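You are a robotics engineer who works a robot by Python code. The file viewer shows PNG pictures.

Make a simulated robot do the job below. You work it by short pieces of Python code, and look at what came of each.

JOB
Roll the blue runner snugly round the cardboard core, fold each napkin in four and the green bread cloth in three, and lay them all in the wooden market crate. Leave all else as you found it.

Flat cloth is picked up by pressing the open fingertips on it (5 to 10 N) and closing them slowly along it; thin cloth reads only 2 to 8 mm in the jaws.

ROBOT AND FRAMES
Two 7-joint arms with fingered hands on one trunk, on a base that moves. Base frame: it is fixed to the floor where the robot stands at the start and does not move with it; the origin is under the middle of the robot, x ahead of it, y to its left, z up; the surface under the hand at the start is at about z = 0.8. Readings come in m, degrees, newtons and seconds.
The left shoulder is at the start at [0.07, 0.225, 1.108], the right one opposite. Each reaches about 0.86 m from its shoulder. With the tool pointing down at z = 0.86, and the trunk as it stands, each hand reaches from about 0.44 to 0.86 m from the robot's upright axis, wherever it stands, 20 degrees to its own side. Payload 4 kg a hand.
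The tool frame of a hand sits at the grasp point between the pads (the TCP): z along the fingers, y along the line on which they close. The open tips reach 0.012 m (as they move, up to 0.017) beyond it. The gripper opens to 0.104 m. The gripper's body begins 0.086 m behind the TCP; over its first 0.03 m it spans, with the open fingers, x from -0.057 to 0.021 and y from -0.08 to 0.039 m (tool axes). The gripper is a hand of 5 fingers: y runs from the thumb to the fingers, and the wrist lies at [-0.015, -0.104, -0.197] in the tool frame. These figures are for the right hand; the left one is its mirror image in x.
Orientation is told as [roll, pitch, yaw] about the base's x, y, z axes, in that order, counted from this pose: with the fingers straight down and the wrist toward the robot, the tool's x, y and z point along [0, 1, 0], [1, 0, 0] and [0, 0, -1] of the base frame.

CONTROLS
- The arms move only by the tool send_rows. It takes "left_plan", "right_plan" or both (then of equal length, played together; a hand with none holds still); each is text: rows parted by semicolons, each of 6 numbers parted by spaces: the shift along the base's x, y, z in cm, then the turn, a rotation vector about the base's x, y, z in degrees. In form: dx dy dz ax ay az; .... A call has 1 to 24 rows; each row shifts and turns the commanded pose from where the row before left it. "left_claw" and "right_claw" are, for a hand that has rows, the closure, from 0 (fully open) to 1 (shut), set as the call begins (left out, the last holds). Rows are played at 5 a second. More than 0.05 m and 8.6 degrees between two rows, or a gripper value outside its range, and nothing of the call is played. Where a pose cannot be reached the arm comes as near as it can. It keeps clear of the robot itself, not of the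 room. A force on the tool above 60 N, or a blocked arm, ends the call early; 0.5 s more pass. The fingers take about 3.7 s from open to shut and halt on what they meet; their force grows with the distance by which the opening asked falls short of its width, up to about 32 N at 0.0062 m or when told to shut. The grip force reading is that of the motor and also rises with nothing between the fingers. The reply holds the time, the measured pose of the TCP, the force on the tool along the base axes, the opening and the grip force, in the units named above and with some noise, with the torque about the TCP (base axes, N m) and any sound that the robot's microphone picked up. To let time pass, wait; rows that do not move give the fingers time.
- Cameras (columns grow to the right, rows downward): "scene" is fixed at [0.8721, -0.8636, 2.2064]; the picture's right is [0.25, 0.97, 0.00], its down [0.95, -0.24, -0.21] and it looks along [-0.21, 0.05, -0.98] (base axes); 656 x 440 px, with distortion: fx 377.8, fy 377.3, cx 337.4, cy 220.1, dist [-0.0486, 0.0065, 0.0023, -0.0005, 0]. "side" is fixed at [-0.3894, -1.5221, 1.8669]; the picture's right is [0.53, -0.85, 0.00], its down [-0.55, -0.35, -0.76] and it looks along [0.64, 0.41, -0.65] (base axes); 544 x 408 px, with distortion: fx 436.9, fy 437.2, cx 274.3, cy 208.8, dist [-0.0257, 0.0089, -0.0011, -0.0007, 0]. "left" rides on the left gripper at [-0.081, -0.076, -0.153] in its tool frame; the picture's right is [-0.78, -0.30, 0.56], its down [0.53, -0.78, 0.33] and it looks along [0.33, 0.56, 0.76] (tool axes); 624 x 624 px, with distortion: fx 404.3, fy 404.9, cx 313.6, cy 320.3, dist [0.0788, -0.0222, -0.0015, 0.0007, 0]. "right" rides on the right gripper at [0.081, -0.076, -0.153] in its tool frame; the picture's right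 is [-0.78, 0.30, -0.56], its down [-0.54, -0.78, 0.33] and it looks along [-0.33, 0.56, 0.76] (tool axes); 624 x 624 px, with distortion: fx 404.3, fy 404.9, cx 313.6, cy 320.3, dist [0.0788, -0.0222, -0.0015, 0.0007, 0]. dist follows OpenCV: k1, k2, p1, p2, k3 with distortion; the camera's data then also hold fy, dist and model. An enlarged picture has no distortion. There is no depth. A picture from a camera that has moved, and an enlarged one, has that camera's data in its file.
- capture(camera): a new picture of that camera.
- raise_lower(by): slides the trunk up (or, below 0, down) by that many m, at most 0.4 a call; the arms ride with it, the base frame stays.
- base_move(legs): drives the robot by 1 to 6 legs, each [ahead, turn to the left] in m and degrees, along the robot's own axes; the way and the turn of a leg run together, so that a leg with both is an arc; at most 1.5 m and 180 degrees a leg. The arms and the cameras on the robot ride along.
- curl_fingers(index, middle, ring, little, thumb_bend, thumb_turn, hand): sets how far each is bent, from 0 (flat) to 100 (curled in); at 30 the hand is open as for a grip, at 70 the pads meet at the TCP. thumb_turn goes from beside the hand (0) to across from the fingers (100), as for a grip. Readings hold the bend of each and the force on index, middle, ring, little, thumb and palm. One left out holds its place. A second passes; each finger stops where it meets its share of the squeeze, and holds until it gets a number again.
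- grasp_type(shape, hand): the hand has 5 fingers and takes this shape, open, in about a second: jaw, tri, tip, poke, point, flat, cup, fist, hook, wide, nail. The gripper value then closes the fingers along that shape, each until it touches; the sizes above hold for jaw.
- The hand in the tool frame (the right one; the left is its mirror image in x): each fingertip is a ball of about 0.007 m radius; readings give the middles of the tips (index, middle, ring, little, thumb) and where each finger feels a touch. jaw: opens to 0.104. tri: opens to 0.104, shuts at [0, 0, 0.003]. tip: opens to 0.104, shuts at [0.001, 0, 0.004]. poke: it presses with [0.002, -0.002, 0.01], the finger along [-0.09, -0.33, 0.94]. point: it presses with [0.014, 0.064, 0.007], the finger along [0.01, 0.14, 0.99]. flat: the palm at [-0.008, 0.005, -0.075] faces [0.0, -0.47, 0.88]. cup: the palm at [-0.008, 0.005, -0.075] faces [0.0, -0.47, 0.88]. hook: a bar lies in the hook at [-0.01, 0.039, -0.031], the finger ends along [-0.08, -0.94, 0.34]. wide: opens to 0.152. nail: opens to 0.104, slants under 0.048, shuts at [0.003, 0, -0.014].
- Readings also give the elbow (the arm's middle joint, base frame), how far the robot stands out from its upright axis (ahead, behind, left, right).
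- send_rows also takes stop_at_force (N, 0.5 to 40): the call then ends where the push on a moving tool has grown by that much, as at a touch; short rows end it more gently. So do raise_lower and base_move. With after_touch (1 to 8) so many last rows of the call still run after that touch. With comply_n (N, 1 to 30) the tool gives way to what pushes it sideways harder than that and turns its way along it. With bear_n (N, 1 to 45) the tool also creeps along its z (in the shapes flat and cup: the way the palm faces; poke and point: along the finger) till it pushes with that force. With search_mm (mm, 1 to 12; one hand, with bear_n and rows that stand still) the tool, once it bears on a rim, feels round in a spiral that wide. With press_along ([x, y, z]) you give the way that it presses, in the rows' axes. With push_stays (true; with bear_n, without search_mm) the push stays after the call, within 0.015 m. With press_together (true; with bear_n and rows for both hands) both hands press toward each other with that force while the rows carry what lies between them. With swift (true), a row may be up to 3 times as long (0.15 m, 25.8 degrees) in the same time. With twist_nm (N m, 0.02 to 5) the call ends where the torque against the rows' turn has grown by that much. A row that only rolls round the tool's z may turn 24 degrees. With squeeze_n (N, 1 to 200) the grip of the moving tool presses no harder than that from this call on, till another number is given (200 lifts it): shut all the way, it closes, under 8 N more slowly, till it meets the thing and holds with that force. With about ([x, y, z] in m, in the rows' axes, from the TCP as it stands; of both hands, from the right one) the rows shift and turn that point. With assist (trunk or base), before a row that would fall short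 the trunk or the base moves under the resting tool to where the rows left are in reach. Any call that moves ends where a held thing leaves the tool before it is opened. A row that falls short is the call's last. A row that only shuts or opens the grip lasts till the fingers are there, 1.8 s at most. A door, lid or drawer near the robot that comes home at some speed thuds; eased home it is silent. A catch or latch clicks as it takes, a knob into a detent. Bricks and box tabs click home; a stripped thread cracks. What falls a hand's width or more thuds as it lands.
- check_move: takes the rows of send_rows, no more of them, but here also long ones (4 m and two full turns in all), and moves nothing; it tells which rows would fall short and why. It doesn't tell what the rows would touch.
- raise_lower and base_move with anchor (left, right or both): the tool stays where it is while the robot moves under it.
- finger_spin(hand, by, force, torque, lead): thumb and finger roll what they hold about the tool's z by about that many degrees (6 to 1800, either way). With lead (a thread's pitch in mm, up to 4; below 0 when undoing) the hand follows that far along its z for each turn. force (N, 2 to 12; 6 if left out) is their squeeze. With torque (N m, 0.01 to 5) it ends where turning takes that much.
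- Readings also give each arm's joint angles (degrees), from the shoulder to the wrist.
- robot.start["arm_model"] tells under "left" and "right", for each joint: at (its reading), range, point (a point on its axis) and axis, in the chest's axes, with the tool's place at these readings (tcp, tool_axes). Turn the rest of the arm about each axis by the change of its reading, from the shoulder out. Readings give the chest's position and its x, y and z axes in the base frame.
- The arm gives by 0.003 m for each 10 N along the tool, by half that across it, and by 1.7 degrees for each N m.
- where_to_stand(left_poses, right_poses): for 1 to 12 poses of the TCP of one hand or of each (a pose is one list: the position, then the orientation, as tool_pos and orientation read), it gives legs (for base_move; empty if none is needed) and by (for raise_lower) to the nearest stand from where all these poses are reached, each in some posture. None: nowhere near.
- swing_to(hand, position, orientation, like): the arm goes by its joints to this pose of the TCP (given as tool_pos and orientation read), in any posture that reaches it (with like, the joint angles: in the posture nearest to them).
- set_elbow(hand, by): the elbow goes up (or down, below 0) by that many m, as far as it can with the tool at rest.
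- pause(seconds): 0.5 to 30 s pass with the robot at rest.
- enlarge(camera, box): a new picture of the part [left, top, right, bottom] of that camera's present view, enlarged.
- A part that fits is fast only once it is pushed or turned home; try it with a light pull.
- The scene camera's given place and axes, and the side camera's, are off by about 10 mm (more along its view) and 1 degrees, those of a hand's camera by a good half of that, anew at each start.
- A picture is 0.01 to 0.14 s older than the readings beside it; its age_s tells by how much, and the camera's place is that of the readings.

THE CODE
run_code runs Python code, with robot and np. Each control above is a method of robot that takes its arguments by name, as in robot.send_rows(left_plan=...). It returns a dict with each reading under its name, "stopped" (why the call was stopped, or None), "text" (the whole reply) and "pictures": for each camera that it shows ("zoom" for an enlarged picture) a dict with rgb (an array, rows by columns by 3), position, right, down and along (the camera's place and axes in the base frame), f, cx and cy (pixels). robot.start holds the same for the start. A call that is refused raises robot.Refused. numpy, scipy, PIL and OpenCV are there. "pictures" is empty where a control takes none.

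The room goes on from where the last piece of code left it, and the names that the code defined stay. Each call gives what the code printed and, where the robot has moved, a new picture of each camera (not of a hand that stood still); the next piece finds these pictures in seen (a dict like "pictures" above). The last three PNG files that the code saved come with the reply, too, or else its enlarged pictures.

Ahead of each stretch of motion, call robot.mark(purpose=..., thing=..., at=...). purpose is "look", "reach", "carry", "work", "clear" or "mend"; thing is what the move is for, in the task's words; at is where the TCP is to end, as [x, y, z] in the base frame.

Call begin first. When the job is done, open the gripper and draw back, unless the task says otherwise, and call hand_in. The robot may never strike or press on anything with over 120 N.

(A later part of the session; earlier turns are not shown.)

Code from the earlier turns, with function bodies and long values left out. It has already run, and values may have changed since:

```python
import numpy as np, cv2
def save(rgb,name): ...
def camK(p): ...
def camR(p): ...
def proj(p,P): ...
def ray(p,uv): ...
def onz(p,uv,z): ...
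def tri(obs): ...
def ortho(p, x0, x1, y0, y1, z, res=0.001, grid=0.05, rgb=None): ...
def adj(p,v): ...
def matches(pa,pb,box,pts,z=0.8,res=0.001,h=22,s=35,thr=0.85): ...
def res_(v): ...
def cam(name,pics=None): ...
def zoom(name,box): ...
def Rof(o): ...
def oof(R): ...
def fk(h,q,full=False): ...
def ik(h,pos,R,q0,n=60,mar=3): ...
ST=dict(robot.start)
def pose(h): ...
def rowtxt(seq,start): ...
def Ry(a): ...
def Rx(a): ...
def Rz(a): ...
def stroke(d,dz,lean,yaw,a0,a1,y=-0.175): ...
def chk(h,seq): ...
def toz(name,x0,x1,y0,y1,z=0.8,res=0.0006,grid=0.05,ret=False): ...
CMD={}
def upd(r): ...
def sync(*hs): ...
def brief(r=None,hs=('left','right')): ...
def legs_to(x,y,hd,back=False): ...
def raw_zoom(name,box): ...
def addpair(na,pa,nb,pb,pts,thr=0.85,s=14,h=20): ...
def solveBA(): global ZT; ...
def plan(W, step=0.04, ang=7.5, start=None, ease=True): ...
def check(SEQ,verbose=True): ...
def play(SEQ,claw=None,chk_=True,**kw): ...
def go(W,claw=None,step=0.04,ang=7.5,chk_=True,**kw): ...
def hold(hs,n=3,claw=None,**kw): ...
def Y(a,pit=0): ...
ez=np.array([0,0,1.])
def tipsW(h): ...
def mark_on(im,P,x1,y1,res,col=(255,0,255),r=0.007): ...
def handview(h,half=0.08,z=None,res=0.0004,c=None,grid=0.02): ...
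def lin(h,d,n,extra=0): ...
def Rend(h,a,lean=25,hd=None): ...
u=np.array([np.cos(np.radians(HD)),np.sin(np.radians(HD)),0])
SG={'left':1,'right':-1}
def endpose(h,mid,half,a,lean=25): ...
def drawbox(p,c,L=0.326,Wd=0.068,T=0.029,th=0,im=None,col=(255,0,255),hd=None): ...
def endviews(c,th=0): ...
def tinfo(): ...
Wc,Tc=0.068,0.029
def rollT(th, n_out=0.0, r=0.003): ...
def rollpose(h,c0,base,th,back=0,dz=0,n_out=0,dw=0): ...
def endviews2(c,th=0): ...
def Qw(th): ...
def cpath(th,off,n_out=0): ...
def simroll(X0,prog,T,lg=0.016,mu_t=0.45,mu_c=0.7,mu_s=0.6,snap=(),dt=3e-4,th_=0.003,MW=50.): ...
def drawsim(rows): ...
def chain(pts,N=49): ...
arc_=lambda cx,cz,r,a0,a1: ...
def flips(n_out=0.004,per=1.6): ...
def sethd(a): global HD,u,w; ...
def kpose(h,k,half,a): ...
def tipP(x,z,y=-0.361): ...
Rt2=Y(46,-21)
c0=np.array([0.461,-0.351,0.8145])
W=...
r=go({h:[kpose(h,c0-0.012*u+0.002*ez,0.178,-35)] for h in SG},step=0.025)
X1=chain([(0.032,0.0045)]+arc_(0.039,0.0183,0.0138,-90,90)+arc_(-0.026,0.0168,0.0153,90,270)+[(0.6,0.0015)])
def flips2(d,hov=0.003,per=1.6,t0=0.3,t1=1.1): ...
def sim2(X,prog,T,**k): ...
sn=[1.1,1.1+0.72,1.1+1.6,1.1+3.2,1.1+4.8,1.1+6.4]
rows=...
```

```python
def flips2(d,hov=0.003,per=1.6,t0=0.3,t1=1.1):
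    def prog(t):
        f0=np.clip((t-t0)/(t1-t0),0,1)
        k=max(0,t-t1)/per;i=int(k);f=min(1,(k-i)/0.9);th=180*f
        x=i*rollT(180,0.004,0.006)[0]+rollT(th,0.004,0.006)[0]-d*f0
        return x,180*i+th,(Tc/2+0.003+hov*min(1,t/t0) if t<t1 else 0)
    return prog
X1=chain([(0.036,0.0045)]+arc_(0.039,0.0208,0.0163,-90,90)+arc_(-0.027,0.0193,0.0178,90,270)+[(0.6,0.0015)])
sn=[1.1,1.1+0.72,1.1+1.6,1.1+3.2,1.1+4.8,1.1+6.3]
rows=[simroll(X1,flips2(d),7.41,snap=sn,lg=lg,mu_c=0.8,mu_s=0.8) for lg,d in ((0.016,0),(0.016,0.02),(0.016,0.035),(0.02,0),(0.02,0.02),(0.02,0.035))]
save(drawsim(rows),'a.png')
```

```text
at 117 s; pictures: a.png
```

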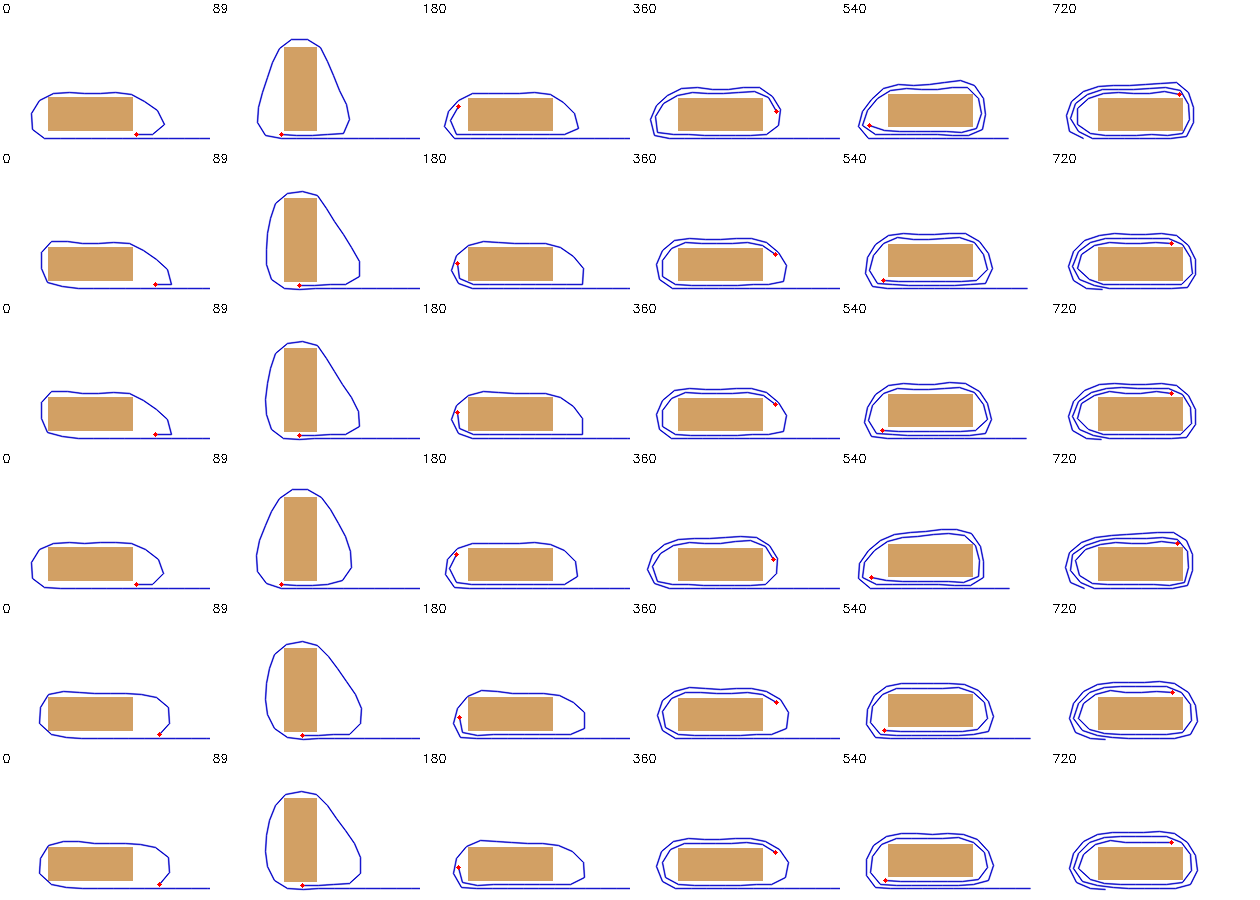

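```python
def gapstats(o):
    X,cx,cz,th=o;c,s=np.cos(np.radians(th)),np.sin(np.radians(th));D=X-[cx,cz]
    q=np.c_[c*D[:,0]-s*D[:,1],s*D[:,0]+c*D[:,1]];e=q-np.clip(q,[-Wc/2,-Tc/2],[Wc/2,Tc/2]);d=np.hypot(*e.T)
    a=np.unwrap(np.arctan2(q[:,1],q[:,0]));return 'max %.3f p90 %.3f mean %.4f turns %.2f'%(d.max(),np.percentile(d,90),d.mean(),abs(a[-1]-a[0])/2/np.pi)
def over(l): return chain([(0.034+l*0.9,0.037-l*0.35),(0.034,0.037)]+arc_(-0.027,0.0193,0.0178,90,270)+[(0.6,0.0015)])
sn=[1.1,1.1+0.72,1.1+1.6,1.1+3.2,1.1+4.8,1.1+6.3]
rows=[]
for X in (X1,over(0.012),over(0.02),over(0.028),over(0.036),over(0.05)):
    o=simroll(X,flips2(0,0),7.41,snap=sn,lg=0.017,mu_c=0.8,mu_s=0.8);rows.append(o);print(gapstats(o[-1]))
save(drawsim(rows),'a.png')
```

```text
max 0.024 p90 0.016 mean 0.0067 turns 2.48
max 0.014 p90 0.008 mean 0.0053 turns 2.71
max 0.014 p90 0.010 mean 0.0054 turns 2.69
max 0.013 p90 0.010 mean 0.0055 turns 2.66
max 0.020 p90 0.013 mean 0.0062 turns 2.53
max 0.011 p90 0.010 mean 0.0051 turns 2.50
at 117 s; pictures: a.png
```

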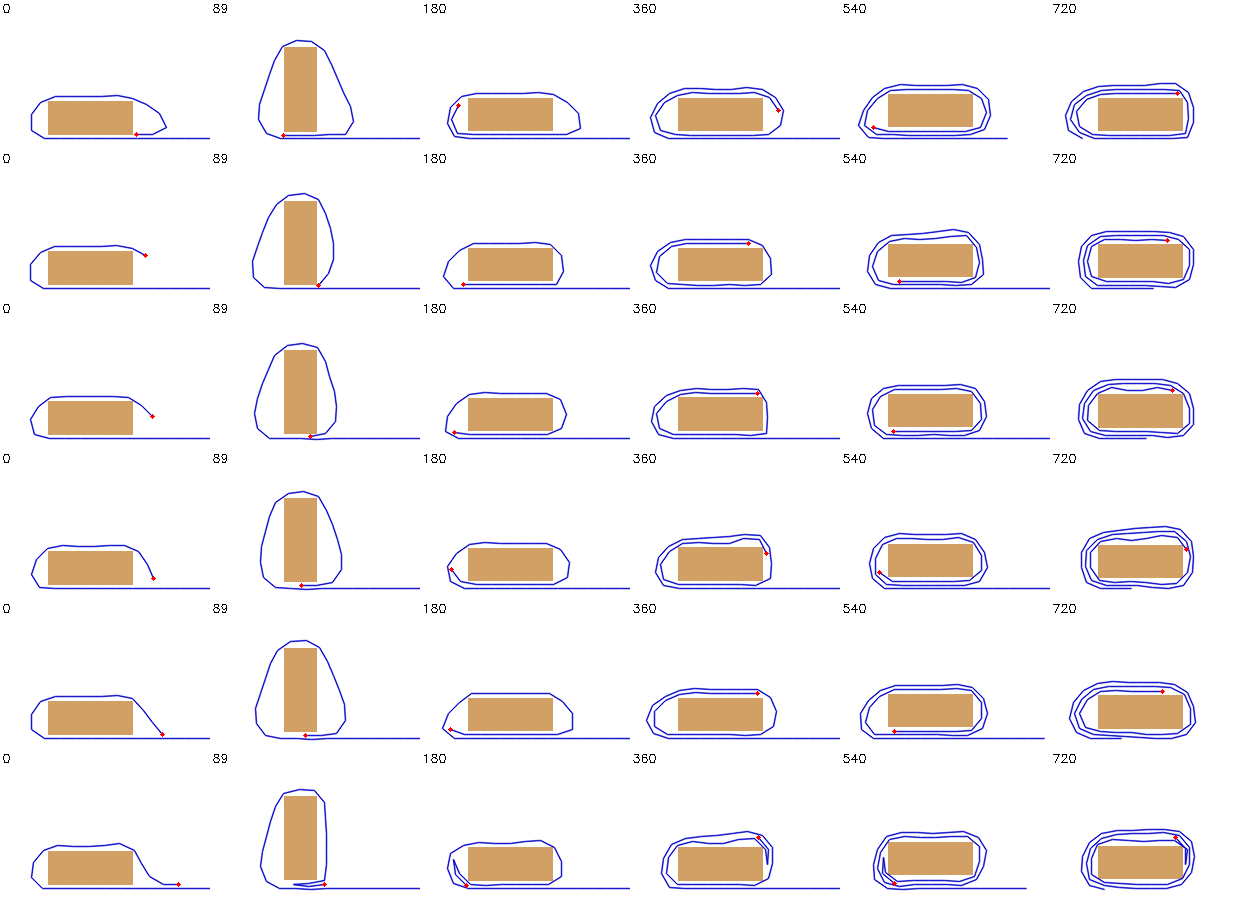

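```python
robot.mark(purpose='mend',thing='blue runner round the cardboard core',at=[0.46,-0.348,0.843])
Rl2=Y(-45,-15)
pL,RL=CMD['left'];pR,RR=CMD['right']
W={'left':[(pL+0.04*ez,RL),(np.array([0.475,-0.27,0.875]),Y(-30,-20)),(np.array([0.487,-0.347,0.862]),Rl2),(np.array([0.487,-0.347,0.846]),Rl2)],
   'right':[(pR+0.04*ez+0.02*u,RR),(np.array([0.62,-0.46,0.87]),Y(25,-25)),(np.array([0.715,-0.362,0.835]),Rt2),(np.array([0.72,-0.36,0.812]),Rt2)]}
r=go(W)
r=hold(['right'],4,bear_n=8,press_along=[0,0,-1],push_stays=True)
r=play({'left':lin('left',[0,0,0],4)+lin('left',[-0.027,0,0],5)},bear_n=4,press_along=[0,0,-1]); brief(r)
save(toz('scene',0.38,0.68,-0.56,-0.14,z=0.822,res=0.0006,grid=0.02),'a.png')
save(zoom('side',[95,145,195,220])['rgb'],'b.png')
```

```text
l pos [0.4598, -0.3463, 0.8417] ori [0.1, -14.8, -44.7] F [2.9, -1.0, 3.5] open 0.0 grip 0.1 ff [0.0, 0.0, 0.1, 0.1, 0.1, 0.0]
r pos [0.7194, -0.3601, 0.809] ori [0.1, -21.3, 45.8] F [-2.2, -0.5, 7.7] open 0.0 grip 0.0 ff [0.5, 0.1, 0.0, 0.1, 0.0, 0.0]
   right_still pressing with : 8
   right_touch : [[0.0017, -0.0022, 0.0085], None, None, None, None]
   left joints allow a turn about the tool's z of : [50.0, -70.0]
at 124 s; pictures: scene, right, left, side, a.png, b.png
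```

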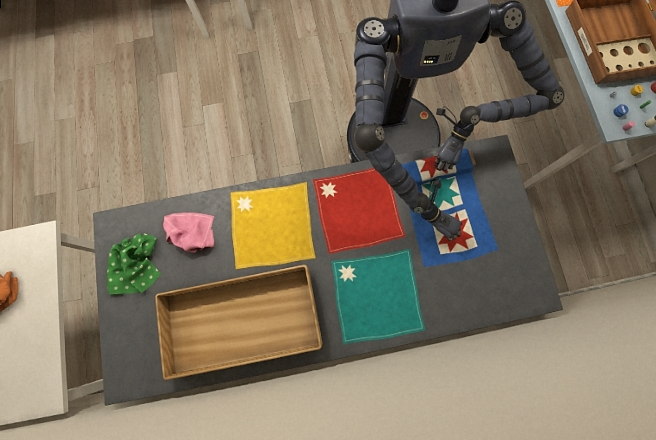

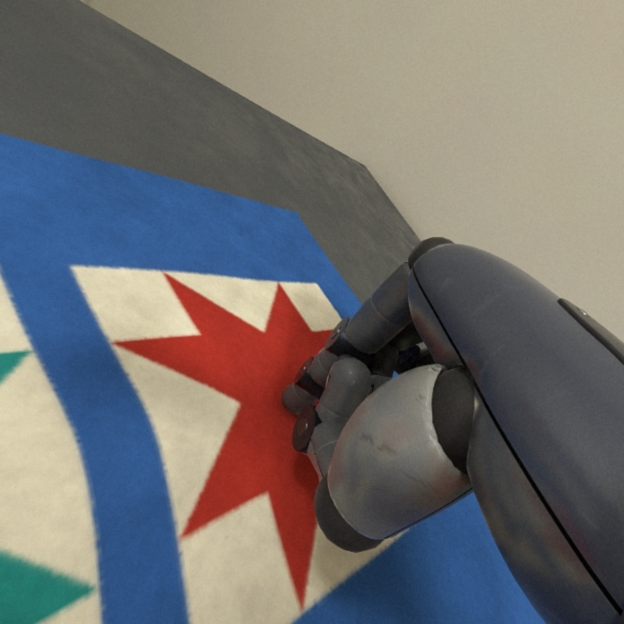

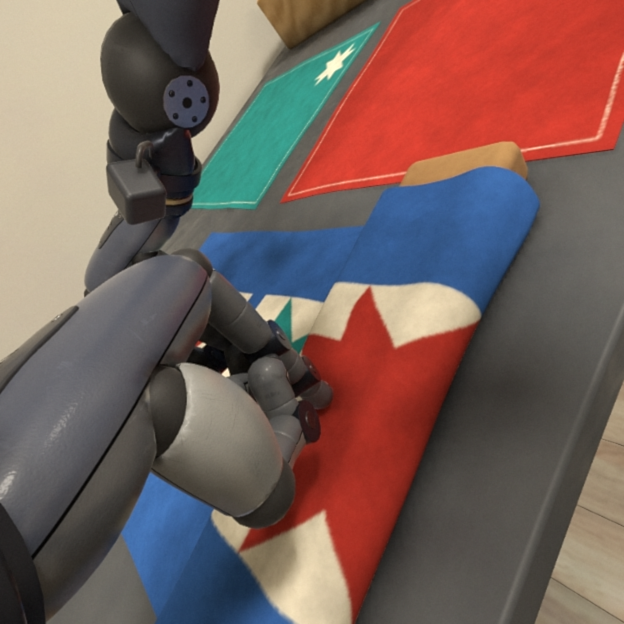

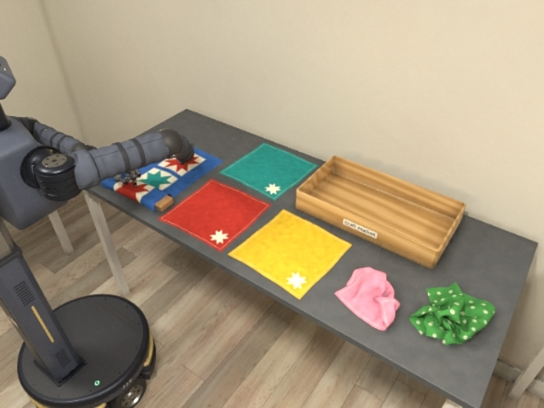

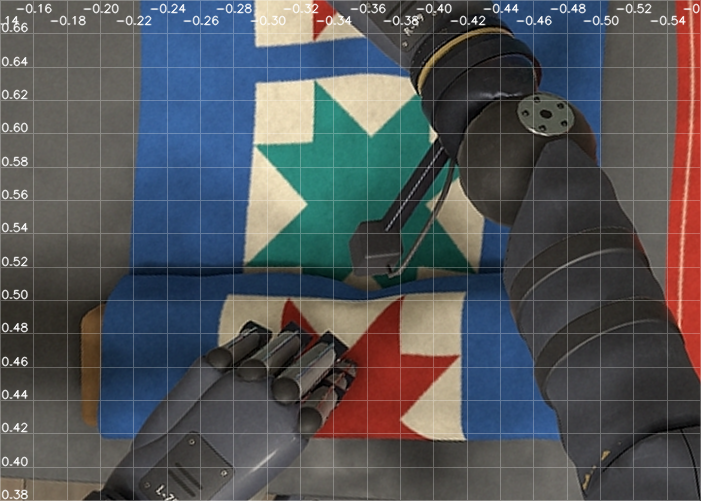

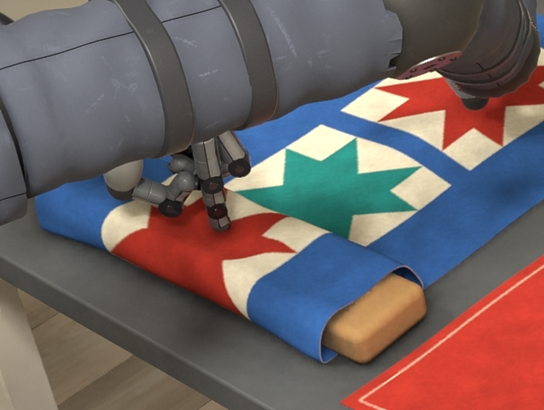

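```python
sync(); sethd(0.4)
c0=np.array([0.4595,-0.3525,0.8145])
robot.mark(purpose='reach',thing='cardboard core',at=[0.44,-0.525,0.82])
pL,RL=CMD['left'];pR,RR=CMD['right']
k0=c0-0.014*u+0.001*ez
W={'left':[(pL+0.025*ez,RL),kpose('left',k0+0.05*ez,0.175,-30),kpose('left',k0+0.002*ez,0.176,-35)],
   'right':[(pR+0.035*ez-0.01*u,RR),kpose('right',k0+0.055*ez+0.03*u,0.18,-30),kpose('right',k0+0.002*ez,0.176,-35)]}
r=go(W); sync()
r=go({h:[kpose(h,k0,0.1605,-35)] for h in SG},step=0.005); brief(r); tinfo()
save(endviews2(c0,0),'b.png')
```

```text
l pos [0.4389, -0.1795, 0.8199] ori [-24.8, -35.1, 0.5] F [-0.8, 7.0, -0.1] open 0.0 grip 0.0 ff [8.6, 0.1, 0.0, 0.0, 0.0, 0.0]
r pos [0.4406, -0.5247, 0.8192] ori [24.4, -34.9, 0.6] F [-0.9, -9.4, 0.3] open 0.0 grip 0.0 ff [8.6, 0.0, 0.0, 0.1, 0.0, 0.1]
   left_touch : [[-0.0059, 0.0017, 0.0088], None, None, None, None]
   right_touch : [[0.0051, 0.0025, 0.01], None, None, None, None]
   left joints allow a turn about the tool's z of : [110.0, -120.0]
   right joints allow a turn about the tool's z of : [30.0, -50.0]
left f [8.6, 0.1, 0.0, 0.0, 0.0, 0.0] tip [-0.0011, -0.0009, 0.0026] touchW [ 0.4435 -0.1885  0.8164]
right f [8.6, 0.0, 0.0, 0.1, 0.0, 0.1] tip [0.0013, -0.0011, 0.0034] touchW [ 0.4466 -0.5159  0.8149]
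at 128 s; pictures: scene, right, left, side, b.png
```

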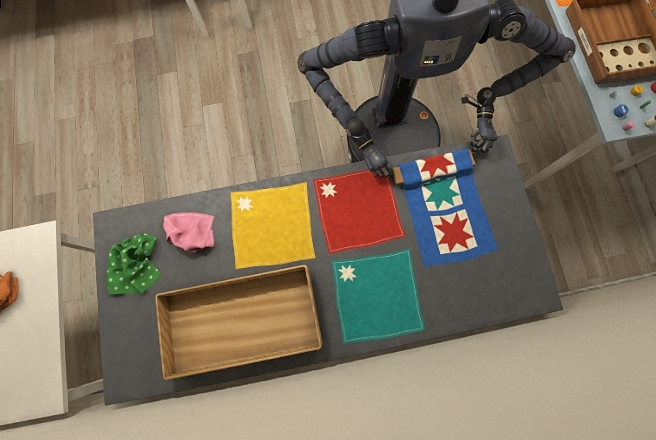

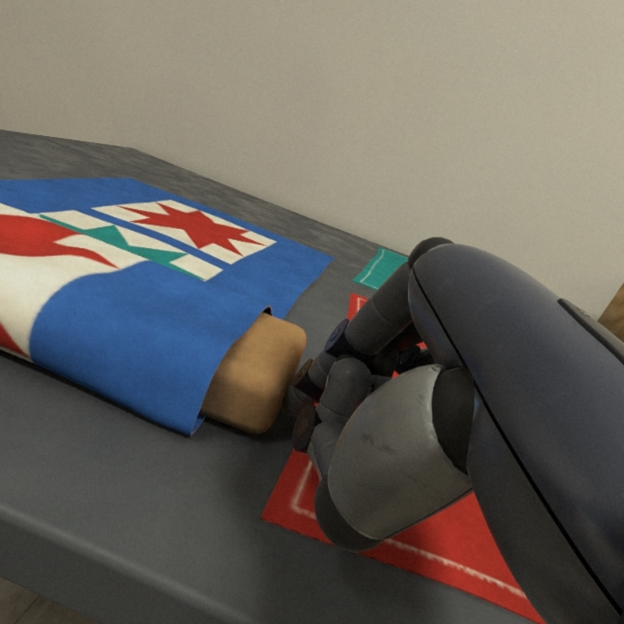

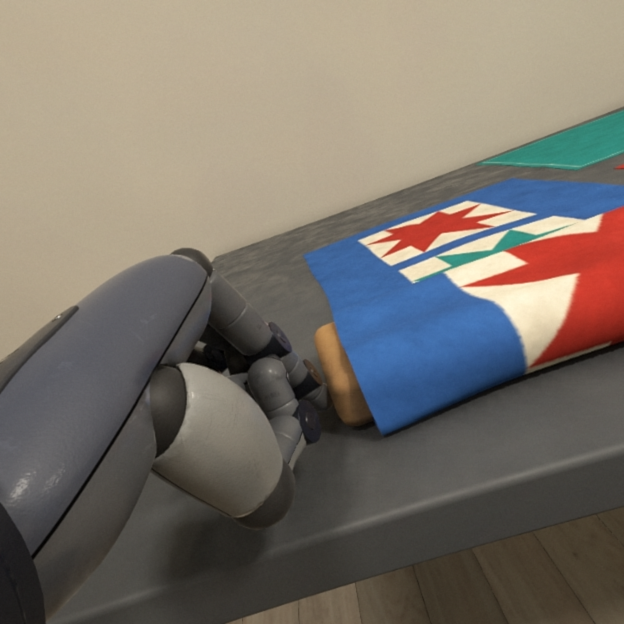

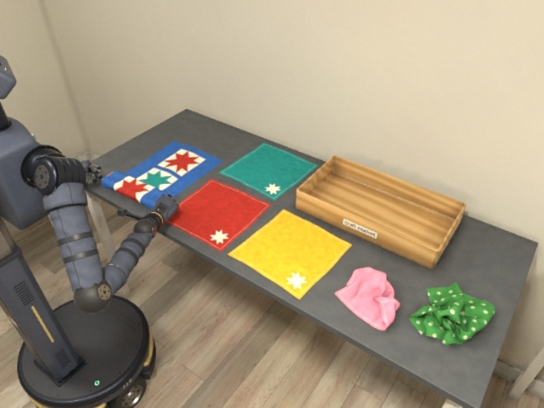

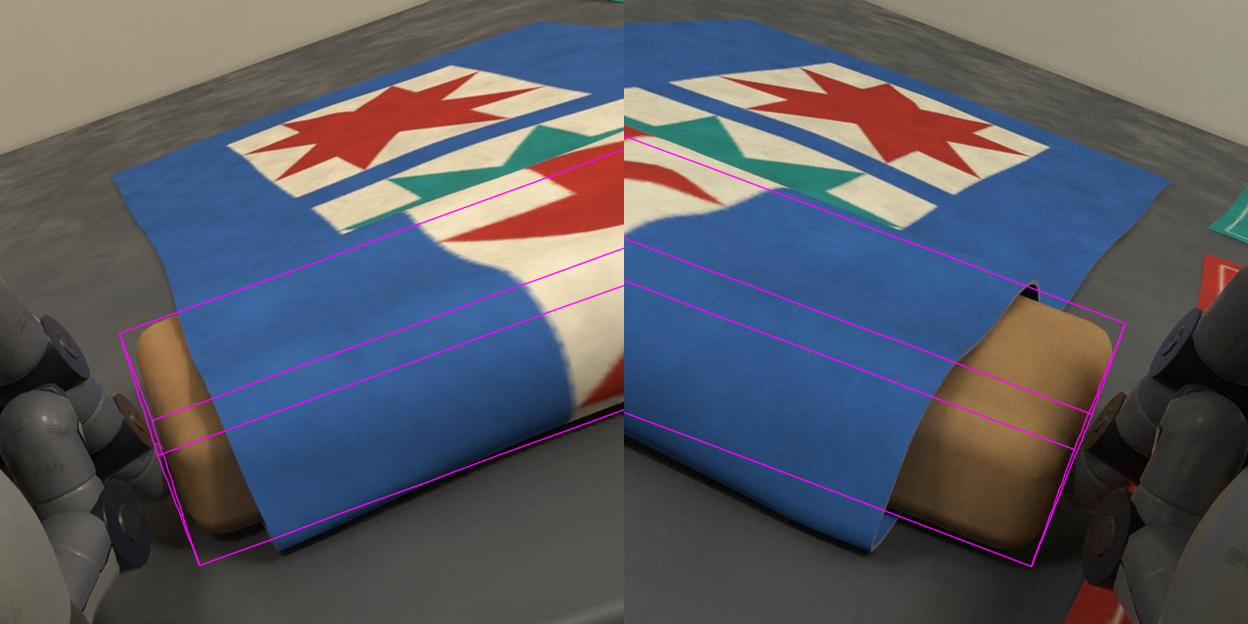

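```python
def flipseq(c0,off,dz0,dz1,back,half=0.1608,a0=-35,dzk=0.001,n_out=0.0,a_end=5):
    ths=list(np.arange(7,106,7))+[112,119,126,133,140,147,154,161,168,174,178]
    S={h:[] for h in SG}
    for th in ths:
        a=a0+th if th<=105 else a0+105+min(3,(th-105)*0.4)-max(0,th-119)*(48/59)
        hf=half if th<=105 else min(half+0.0022,half+0.0022*(th-105)/14)
        k=c0+cpath(th,off,n_out)+(dzk*np.cos(np.radians(th))+dz0+(dz1-dz0)*min(1,th/90))*ez+dzk*np.sin(np.radians(th))*u
        for h in SG: S[h].append(kpose(h,k,hf,a))
    kend=k
    if back:
        fs=[0.04,0.16,0.33,0.52,0.71,0.87,0.97,1]
        for f in fs:
            for h in SG: S[h].append(kpose(h,kend-back*f*u-0.0015*min(1,f*6)*ez,hf,a+(a_end-a)*f))
        kend=kend-back*u-0.0015*ez
    return S,kend
robot.mark(purpose='work',thing='blue runner round the cardboard core',at=[0.47,-0.525,0.825])
S,kend=flipseq(c0,-0.0145,0,0.002,0.0); print(kend)
r=play({h:S[h][:13] for h in SG}); brief(r); tinfo()
x_,z_=rollT(91); save(endviews2(c0+x_*u+(z_+0.002)*ez,91),'a.png')
save(zoom('scene',[385,150,505,230])['rgb'],'b.png')
```

```text
[ 0.56792325 -0.35174305  0.81708153]
l pos [0.5127, -0.1788, 0.8576] ori [-24.5, 56.1, 0.9] F [1.9, 9.0, -0.2] open 0.0 grip 0.0 ff [8.2, 0.0, 0.0, 0.0, 0.0, 0.0]
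r pos [0.5146, -0.5245, 0.8574] ori [24.9, 56.0, 0.6] F [1.7, -7.4, 2.5] open 0.0 grip 0.0 ff [8.2, 0.0, 0.0, 0.0, 0.0, 0.1]
   left_touch : [[-0.0059, 0.0015, 0.0097], None, None, None, None]
   right_touch : [[0.0055, 0.0032, 0.0096], None, None, None, None]
   left joints allow a turn about the tool's z of : [120.0, -90.0]
   right joints allow a turn about the tool's z of : [80.0, -30.0]
left f [8.2, 0.0, 0.0, 0.0, 0.0, 0.0] tip [-0.0035, -0.0021, 0.002] touchW [ 0.5084 -0.1883  0.8528]
right f [8.2, 0.0, 0.0, 0.0, 0.0, 0.1] tip [0.0016, -0.0002, 0.0024] touchW [ 0.511  -0.5155  0.8512]
at 132 s; pictures: scene, right, left, side, a.png, b.png
```

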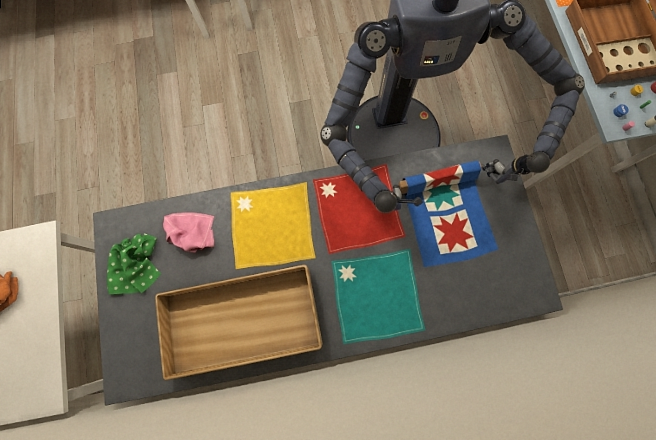

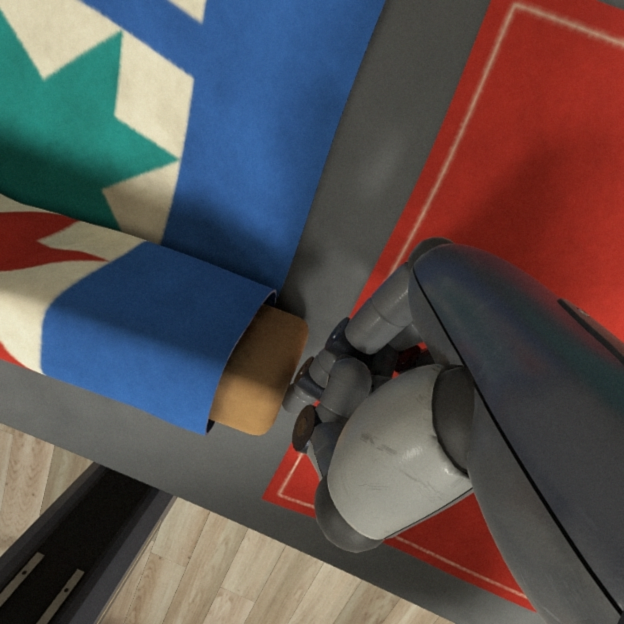

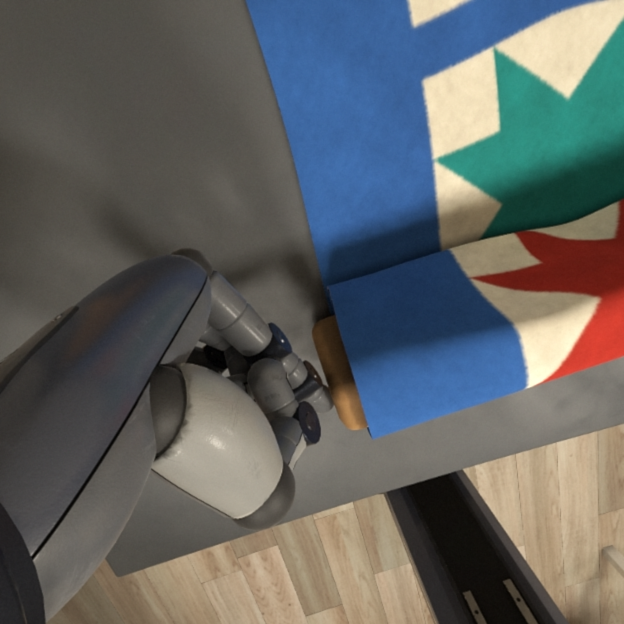

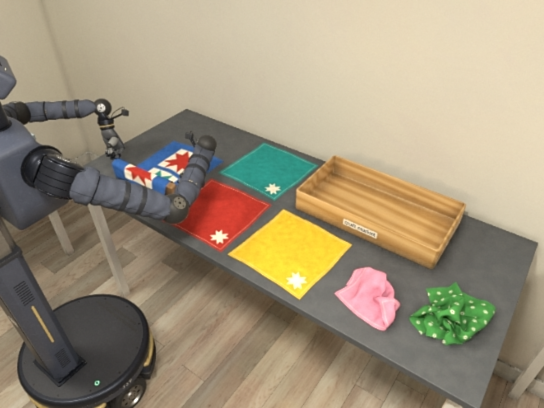

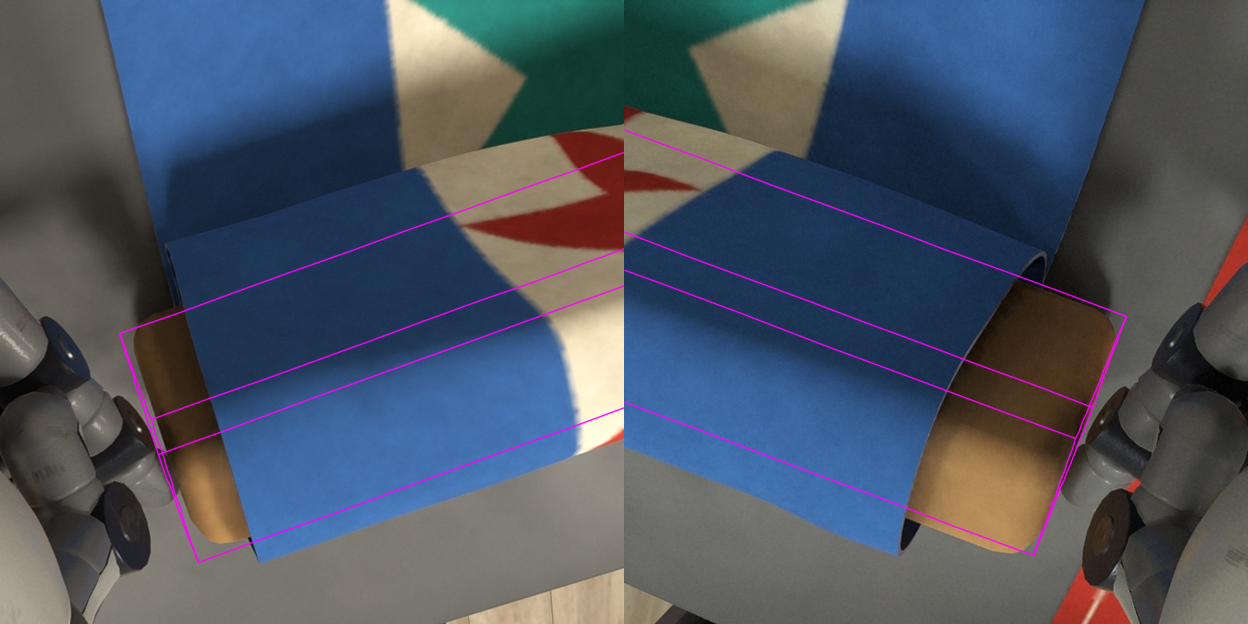

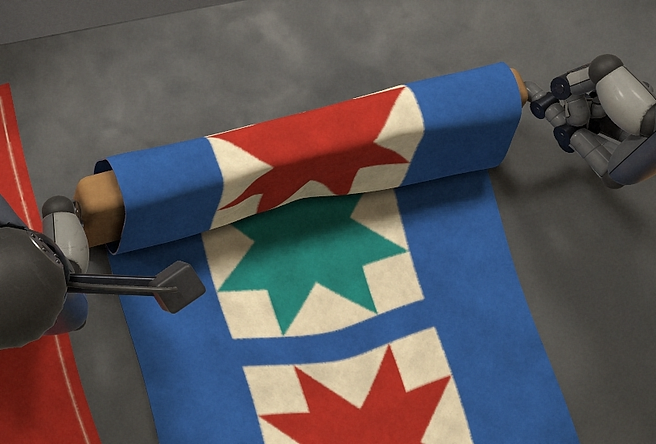

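```python
S,kend=flipseq(c0,-0.0145,0,0.002,0.092)
r=play({h:S[h][13:] for h in SG}); brief(r); tinfo()
def regrip(kend,knew,a_from):
    W={h:[kpose(h,kend,0.173,a_from-6),kpose(h,knew+0.001*ez,0.176,-35)] for h in SG}
    return go(W)
c1=kend-0.0145*u+0.001*ez
robot.mark(purpose='reach',thing='cardboard core',at=[0.44,-0.54,0.82])
r=regrip(kend,c1-0.0145*u,5); brief(r)
save(toz('scene',0.38,0.78,-0.56,-0.14,z=0.822,res=0.0006,grid=0.02),'a.png')
print(c1); save(endviews2(c1,0),'b.png')
```

```text
l pos [0.4736, -0.1788, 0.8234] ori [-24.9, 5.0, 0.7] F [1.9, 4.3, 0.3] open 0.0 grip 0.1 ff [4.0, 0.1, 0.1, 0.0, 0.1, 0.0]
r pos [0.4752, -0.5252, 0.8226] ori [24.7, 5.3, 0.5] F [0.3, -3.9, -0.8] open 0.0 grip 0.0 ff [4.3, 0.1, 0.0, 0.0, 0.0, 0.0]
   left_touch : [[-0.0057, 0.004, 0.0087], None, None, None, None]
   right_touch : [[0.0061, 0.0013, 0.0083], None, None, None, None]
   left joints allow a turn about the tool's z of : [40.0, -100.0]
   right joints allow a turn about the tool's z of : [320.0, -20.0]
left f [4.0, 0.1, 0.1, 0.0, 0.1, 0.0] tip [-0.0024, 0.002, 0.0042] touchW [ 0.4772 -0.1876  0.8176]
right f [4.3, 0.1, 0.0, 0.0, 0.0, 0.0] tip [0.0023, -0.0017, 0.0019] touchW [ 0.476  -0.5162  0.8175]
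l pos [0.439, -0.1675, 0.8223] ori [-25.1, -34.8, 0.6] F [0.1, -1.7, 0.7] open 0.0 grip 0.0 ff [0.0, 0.1, 0.0, 0.0, 0.0, 0.0]
r pos [0.4419, -0.5382, 0.8215] ori [24.9, -34.8, 0.6] F [-0.2, 0.0, 1.1] open 0.0 grip 0.1 ff [0.1, 0.0, 0.0, 0.1, 0.0, 0.0]
   left joints allow a turn about the tool's z of : [80.0, -120.0]
   right joints allow a turn about the tool's z of : [40.0, -50.0]
[ 0.46142585 -0.35248655  0.81658153]
at 138 s; pictures: scene, right, left, side, a.png, b.png
```

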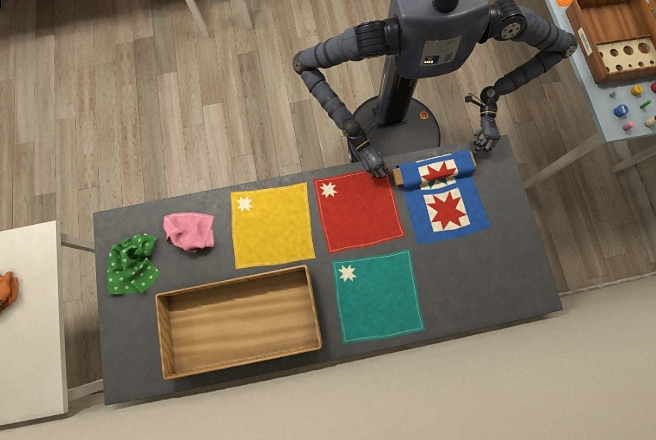

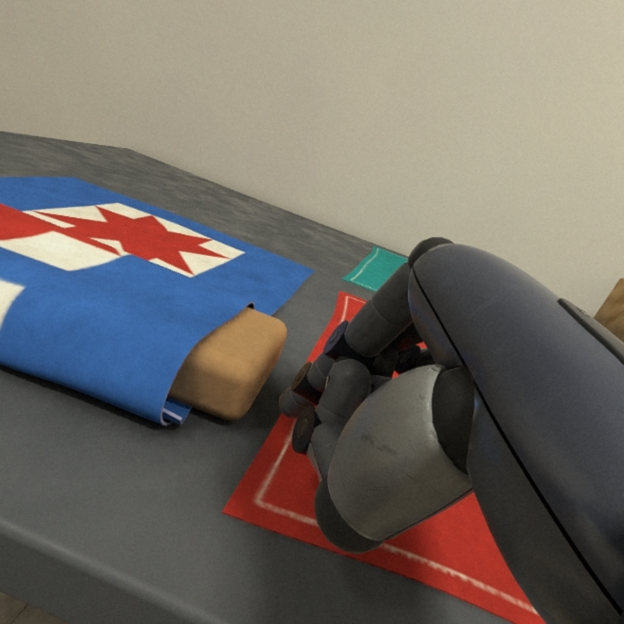

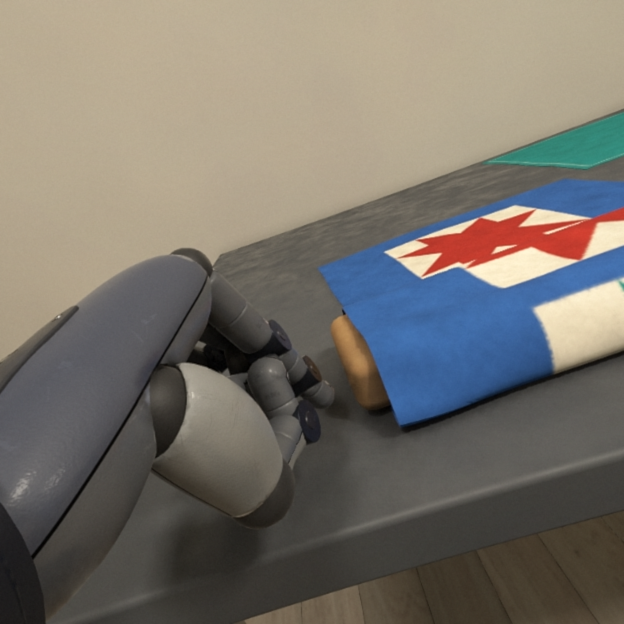

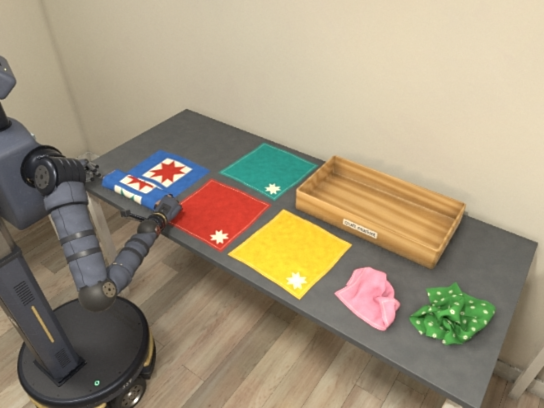

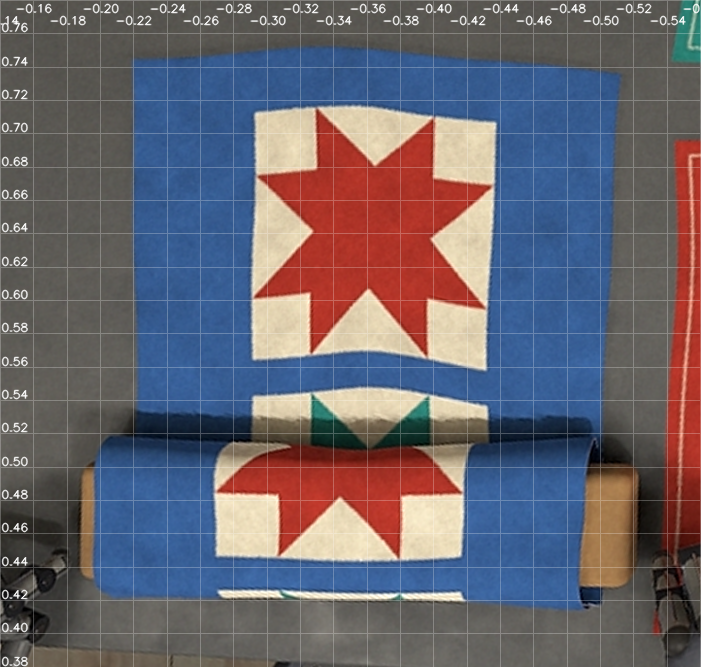

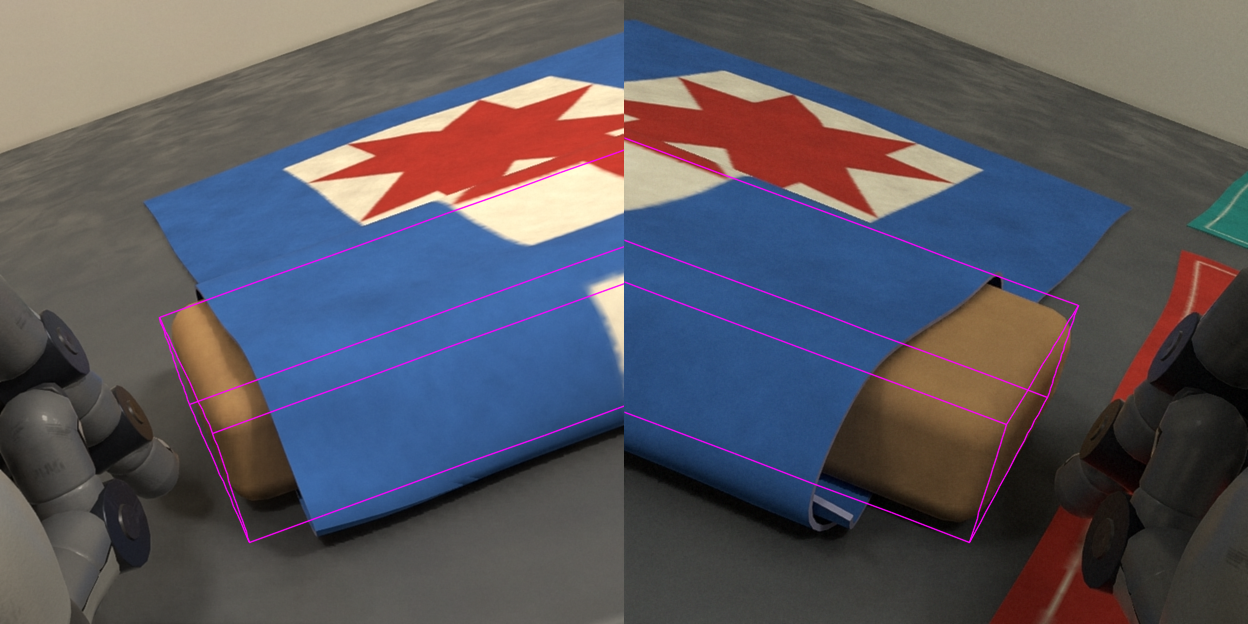

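```python
sethd(-0.4)
c0=np.array([0.466,-0.3528,0.8165]); k0=c0-0.0145*u+0.001*ez
r=go({h:[kpose(h,k0,0.1605,-35)] for h in SG},step=0.005); tinfo()
assert min(ST[h+'_finger forces'][0] for h in SG)>5
robot.mark(purpose='work',thing='blue runner round the cardboard core',at=[0.47,-0.525,0.825])
S,kend=flipseq(c0,-0.0145,0.0005,0.002,0.102,n_out=0.001)
r=play(S); brief(r); tinfo()
c1=kend-0.0145*u+0.001*ez
robot.mark(purpose='reach',thing='cardboard core',at=[0.44,-0.54,0.82])
r=regrip(kend,c1-0.0145*u,5); brief(r)
save(toz('scene',0.38,0.70,-0.56,-0.14,z=0.824,res=0.0006,grid=0.02),'a.png')
print(c1); save(endviews2(c1,0),'b.png')
```

```text
left f [8.3, 0.0, 0.0, 0.1, 0.1, 0.1] tip [-0.0014, 0.001, 0.0025] touchW [ 0.4526 -0.1888  0.8187]
right f [7.9, 0.0, 0.0, 0.0, 0.0, 0.0] tip [0.0023, -0.0017, 0.0019] touchW [ 0.4488 -0.5152  0.8178]
l pos [0.4756, -0.1796, 0.8254] ori [-24.8, 5.1, -0.4] F [1.2, 3.9, -1.4] open 0.0 grip 0.1 ff [3.8, 0.1, 0.1, 0.0, 0.1, 0.0]
r pos [0.4722, -0.5258, 0.825] ori [24.8, 5.2, -0.4] F [1.9, -4.0, -0.8] open 0.0 grip 0.1 ff [3.8, 0.1, 0.1, 0.0, 0.0, 0.1]
   left_touch : [[-0.0061, 0.0005, 0.0069], None, None, None, None]
   right_touch : [[0.0058, 0.0042, 0.0083], None, None, None, None]
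   left joints allow a turn about the tool's z of : [40.0, -100.0]
   right joints allow a turn about the tool's z of : [320.0, -20.0]
left f [3.8, 0.1, 0.1, 0.0, 0.1, 0.0] tip [-0.0028, -0.0018, 0.0029] touchW [ 0.4757 -0.188   0.8217]
right f [3.8, 0.1, 0.1, 0.0, 0.0, 0.1] tip [0.0011, 0.0022, 0.0041] touchW [ 0.476  -0.5171  0.8195]
l pos [0.4414, -0.168, 0.8238] ori [-24.9, -34.8, -0.3] F [1.8, -0.4, 0.6] open 0.0 grip 0.0 ff [0.0, 0.0, 0.0, 0.1, 0.1, 0.1]
r pos [0.4387, -0.5376, 0.8234] ori [24.8, -34.8, -0.2] F [0.3, -0.4, 1.3] open 0.0 grip 0.1 ff [0.0, 0.1, 0.0, 0.0, 0.1, 0.0]
   left joints allow a turn about the tool's z of : [80.0, -120.0]
   right joints allow a turn about the tool's z of : [40.0, -50.0]
[ 0.4610327  -0.35276532  0.81858153]
at 149 s; pictures: scene, right, side, a.png, b.png
```

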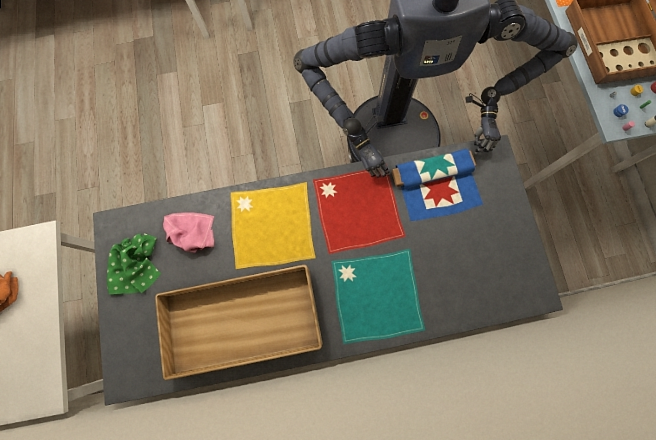

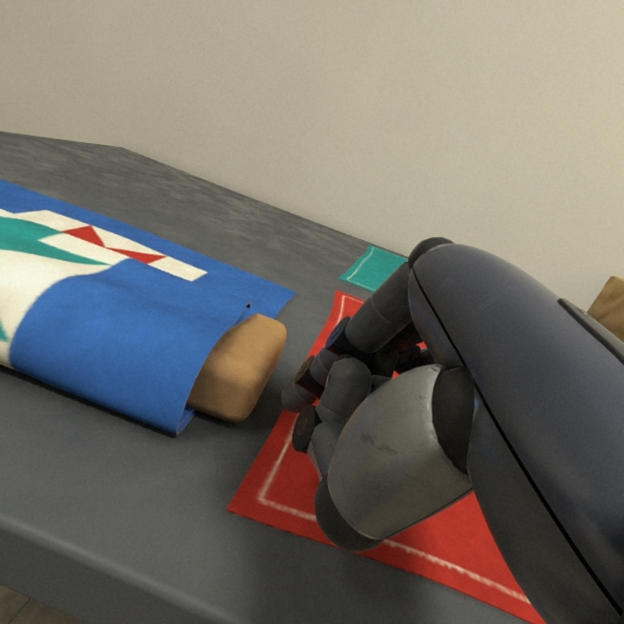

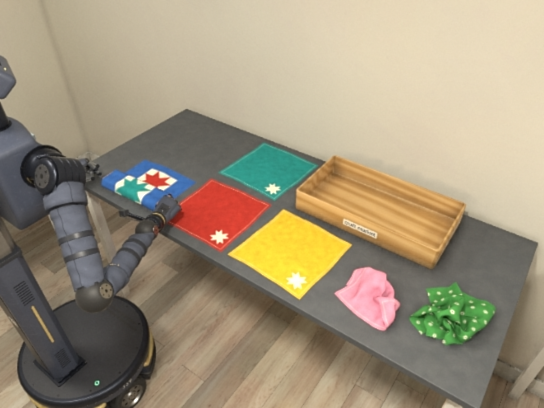

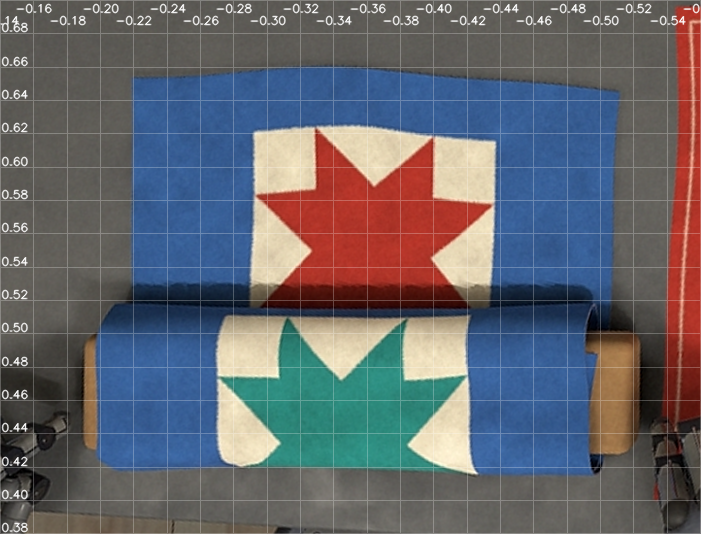

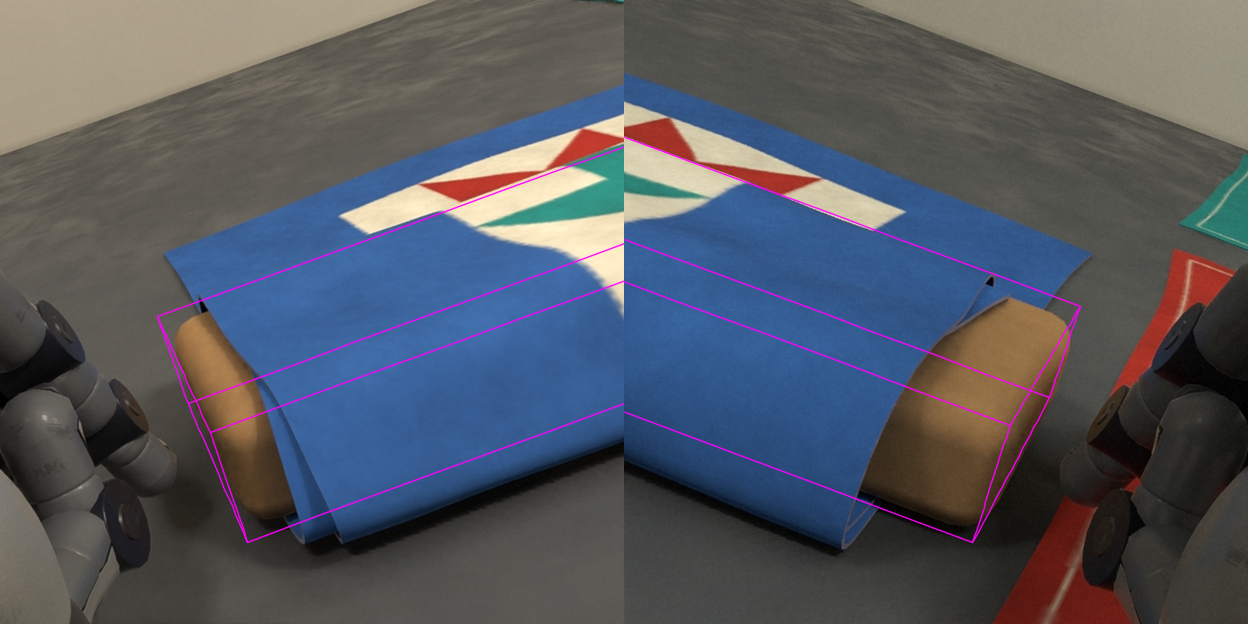

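```python
c0=np.array([0.465,-0.3533,0.817]); k0=c0-0.0145*u+0.001*ez
r=go({h:[kpose(h,k0,0.1605,-35)] for h in SG},step=0.005); tinfo()
assert min(ST[h+'_finger forces'][0] for h in SG)>5
robot.mark(purpose='work',thing='blue runner round the cardboard core',at=[0.47,-0.525,0.825])
S,kend=flipseq(c0,-0.0145,0.0005,0.003,0.102,n_out=0.0015)
r=play(S); brief(r); tinfo()
c1=kend-0.0145*u+0.001*ez
robot.mark(purpose='reach',thing='cardboard core',at=[0.44,-0.54,0.82])
r=regrip(kend,c1-0.0145*u,5); brief(r)
save(toz('scene',0.38,0.62,-0.56,-0.14,z=0.824,res=0.0006,grid=0.02),'a.png')
print(c1); save(endviews2(c1,0),'b.png')
```

```text
left f [7.8, 0.0, 0.0, 0.0, 0.1, 0.1] tip [-0.0021, 0.0042, 0.0038] touchW [ 0.4559 -0.1899  0.8191]
right f [8.0, 0.0, 0.0, 0.0, 0.0, 0.1] tip [0.0024, 0.0005, 0.0035] touchW [ 0.4487 -0.5162  0.8182]
l pos [0.4756, -0.1802, 0.8269] ori [-24.8, 5.0, -0.1] F [1.5, 5.5, -1.4] open 0.0 grip 0.0 ff [4.6, 0.0, 0.1, 0.0, 0.0, 0.0]
r pos [0.4724, -0.5266, 0.8263] ori [25.1, 5.1, -0.1] F [0.6, -5.4, -0.8] open 0.0 grip 0.1 ff [4.4, 0.0, 0.0, 0.1, 0.0, 0.0]
   left_touch : [[-0.0063, 0.0002, 0.0067], None, None, None, None]
   right_touch : [[0.0062, -0.0035, 0.0078], None, None, None, None]
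   left joints allow a turn about the tool's z of : [40.0, -100.0]
   right joints allow a turn about the tool's z of : [320.0, -20.0]
left f [4.6, 0.0, 0.1, 0.0, 0.0, 0.0] tip [-0.0031, -0.0015, 0.0021] touchW [ 0.4755 -0.1887  0.8235]
right f [4.4, 0.0, 0.0, 0.1, 0.0, 0.0] tip [0.0032, -0.0032, 0.0008] touchW [ 0.4685 -0.5177  0.8222]
l pos [0.4413, -0.1681, 0.8257] ori [-25.1, -34.8, -0.4] F [0.4, -1.3, 2.2] open 0.0 grip 0.1 ff [0.0, 0.0, 0.0, 0.0, 0.0, 0.1]
r pos [0.4383, -0.539, 0.825] ori [24.9, -34.9, -0.1] F [0.5, -0.2, 1.7] open 0.0 grip 0.1 ff [0.0, 0.1, 0.0, 0.1, 0.1, 0.1]
   left joints allow a turn about the tool's z of : [80.0, -110.0]
   right joints allow a turn about the tool's z of : [40.0, -50.0]
[ 0.46158601 -0.35327617  0.82008153]
at 161 s; pictures: scene, side, a.png, b.png
```

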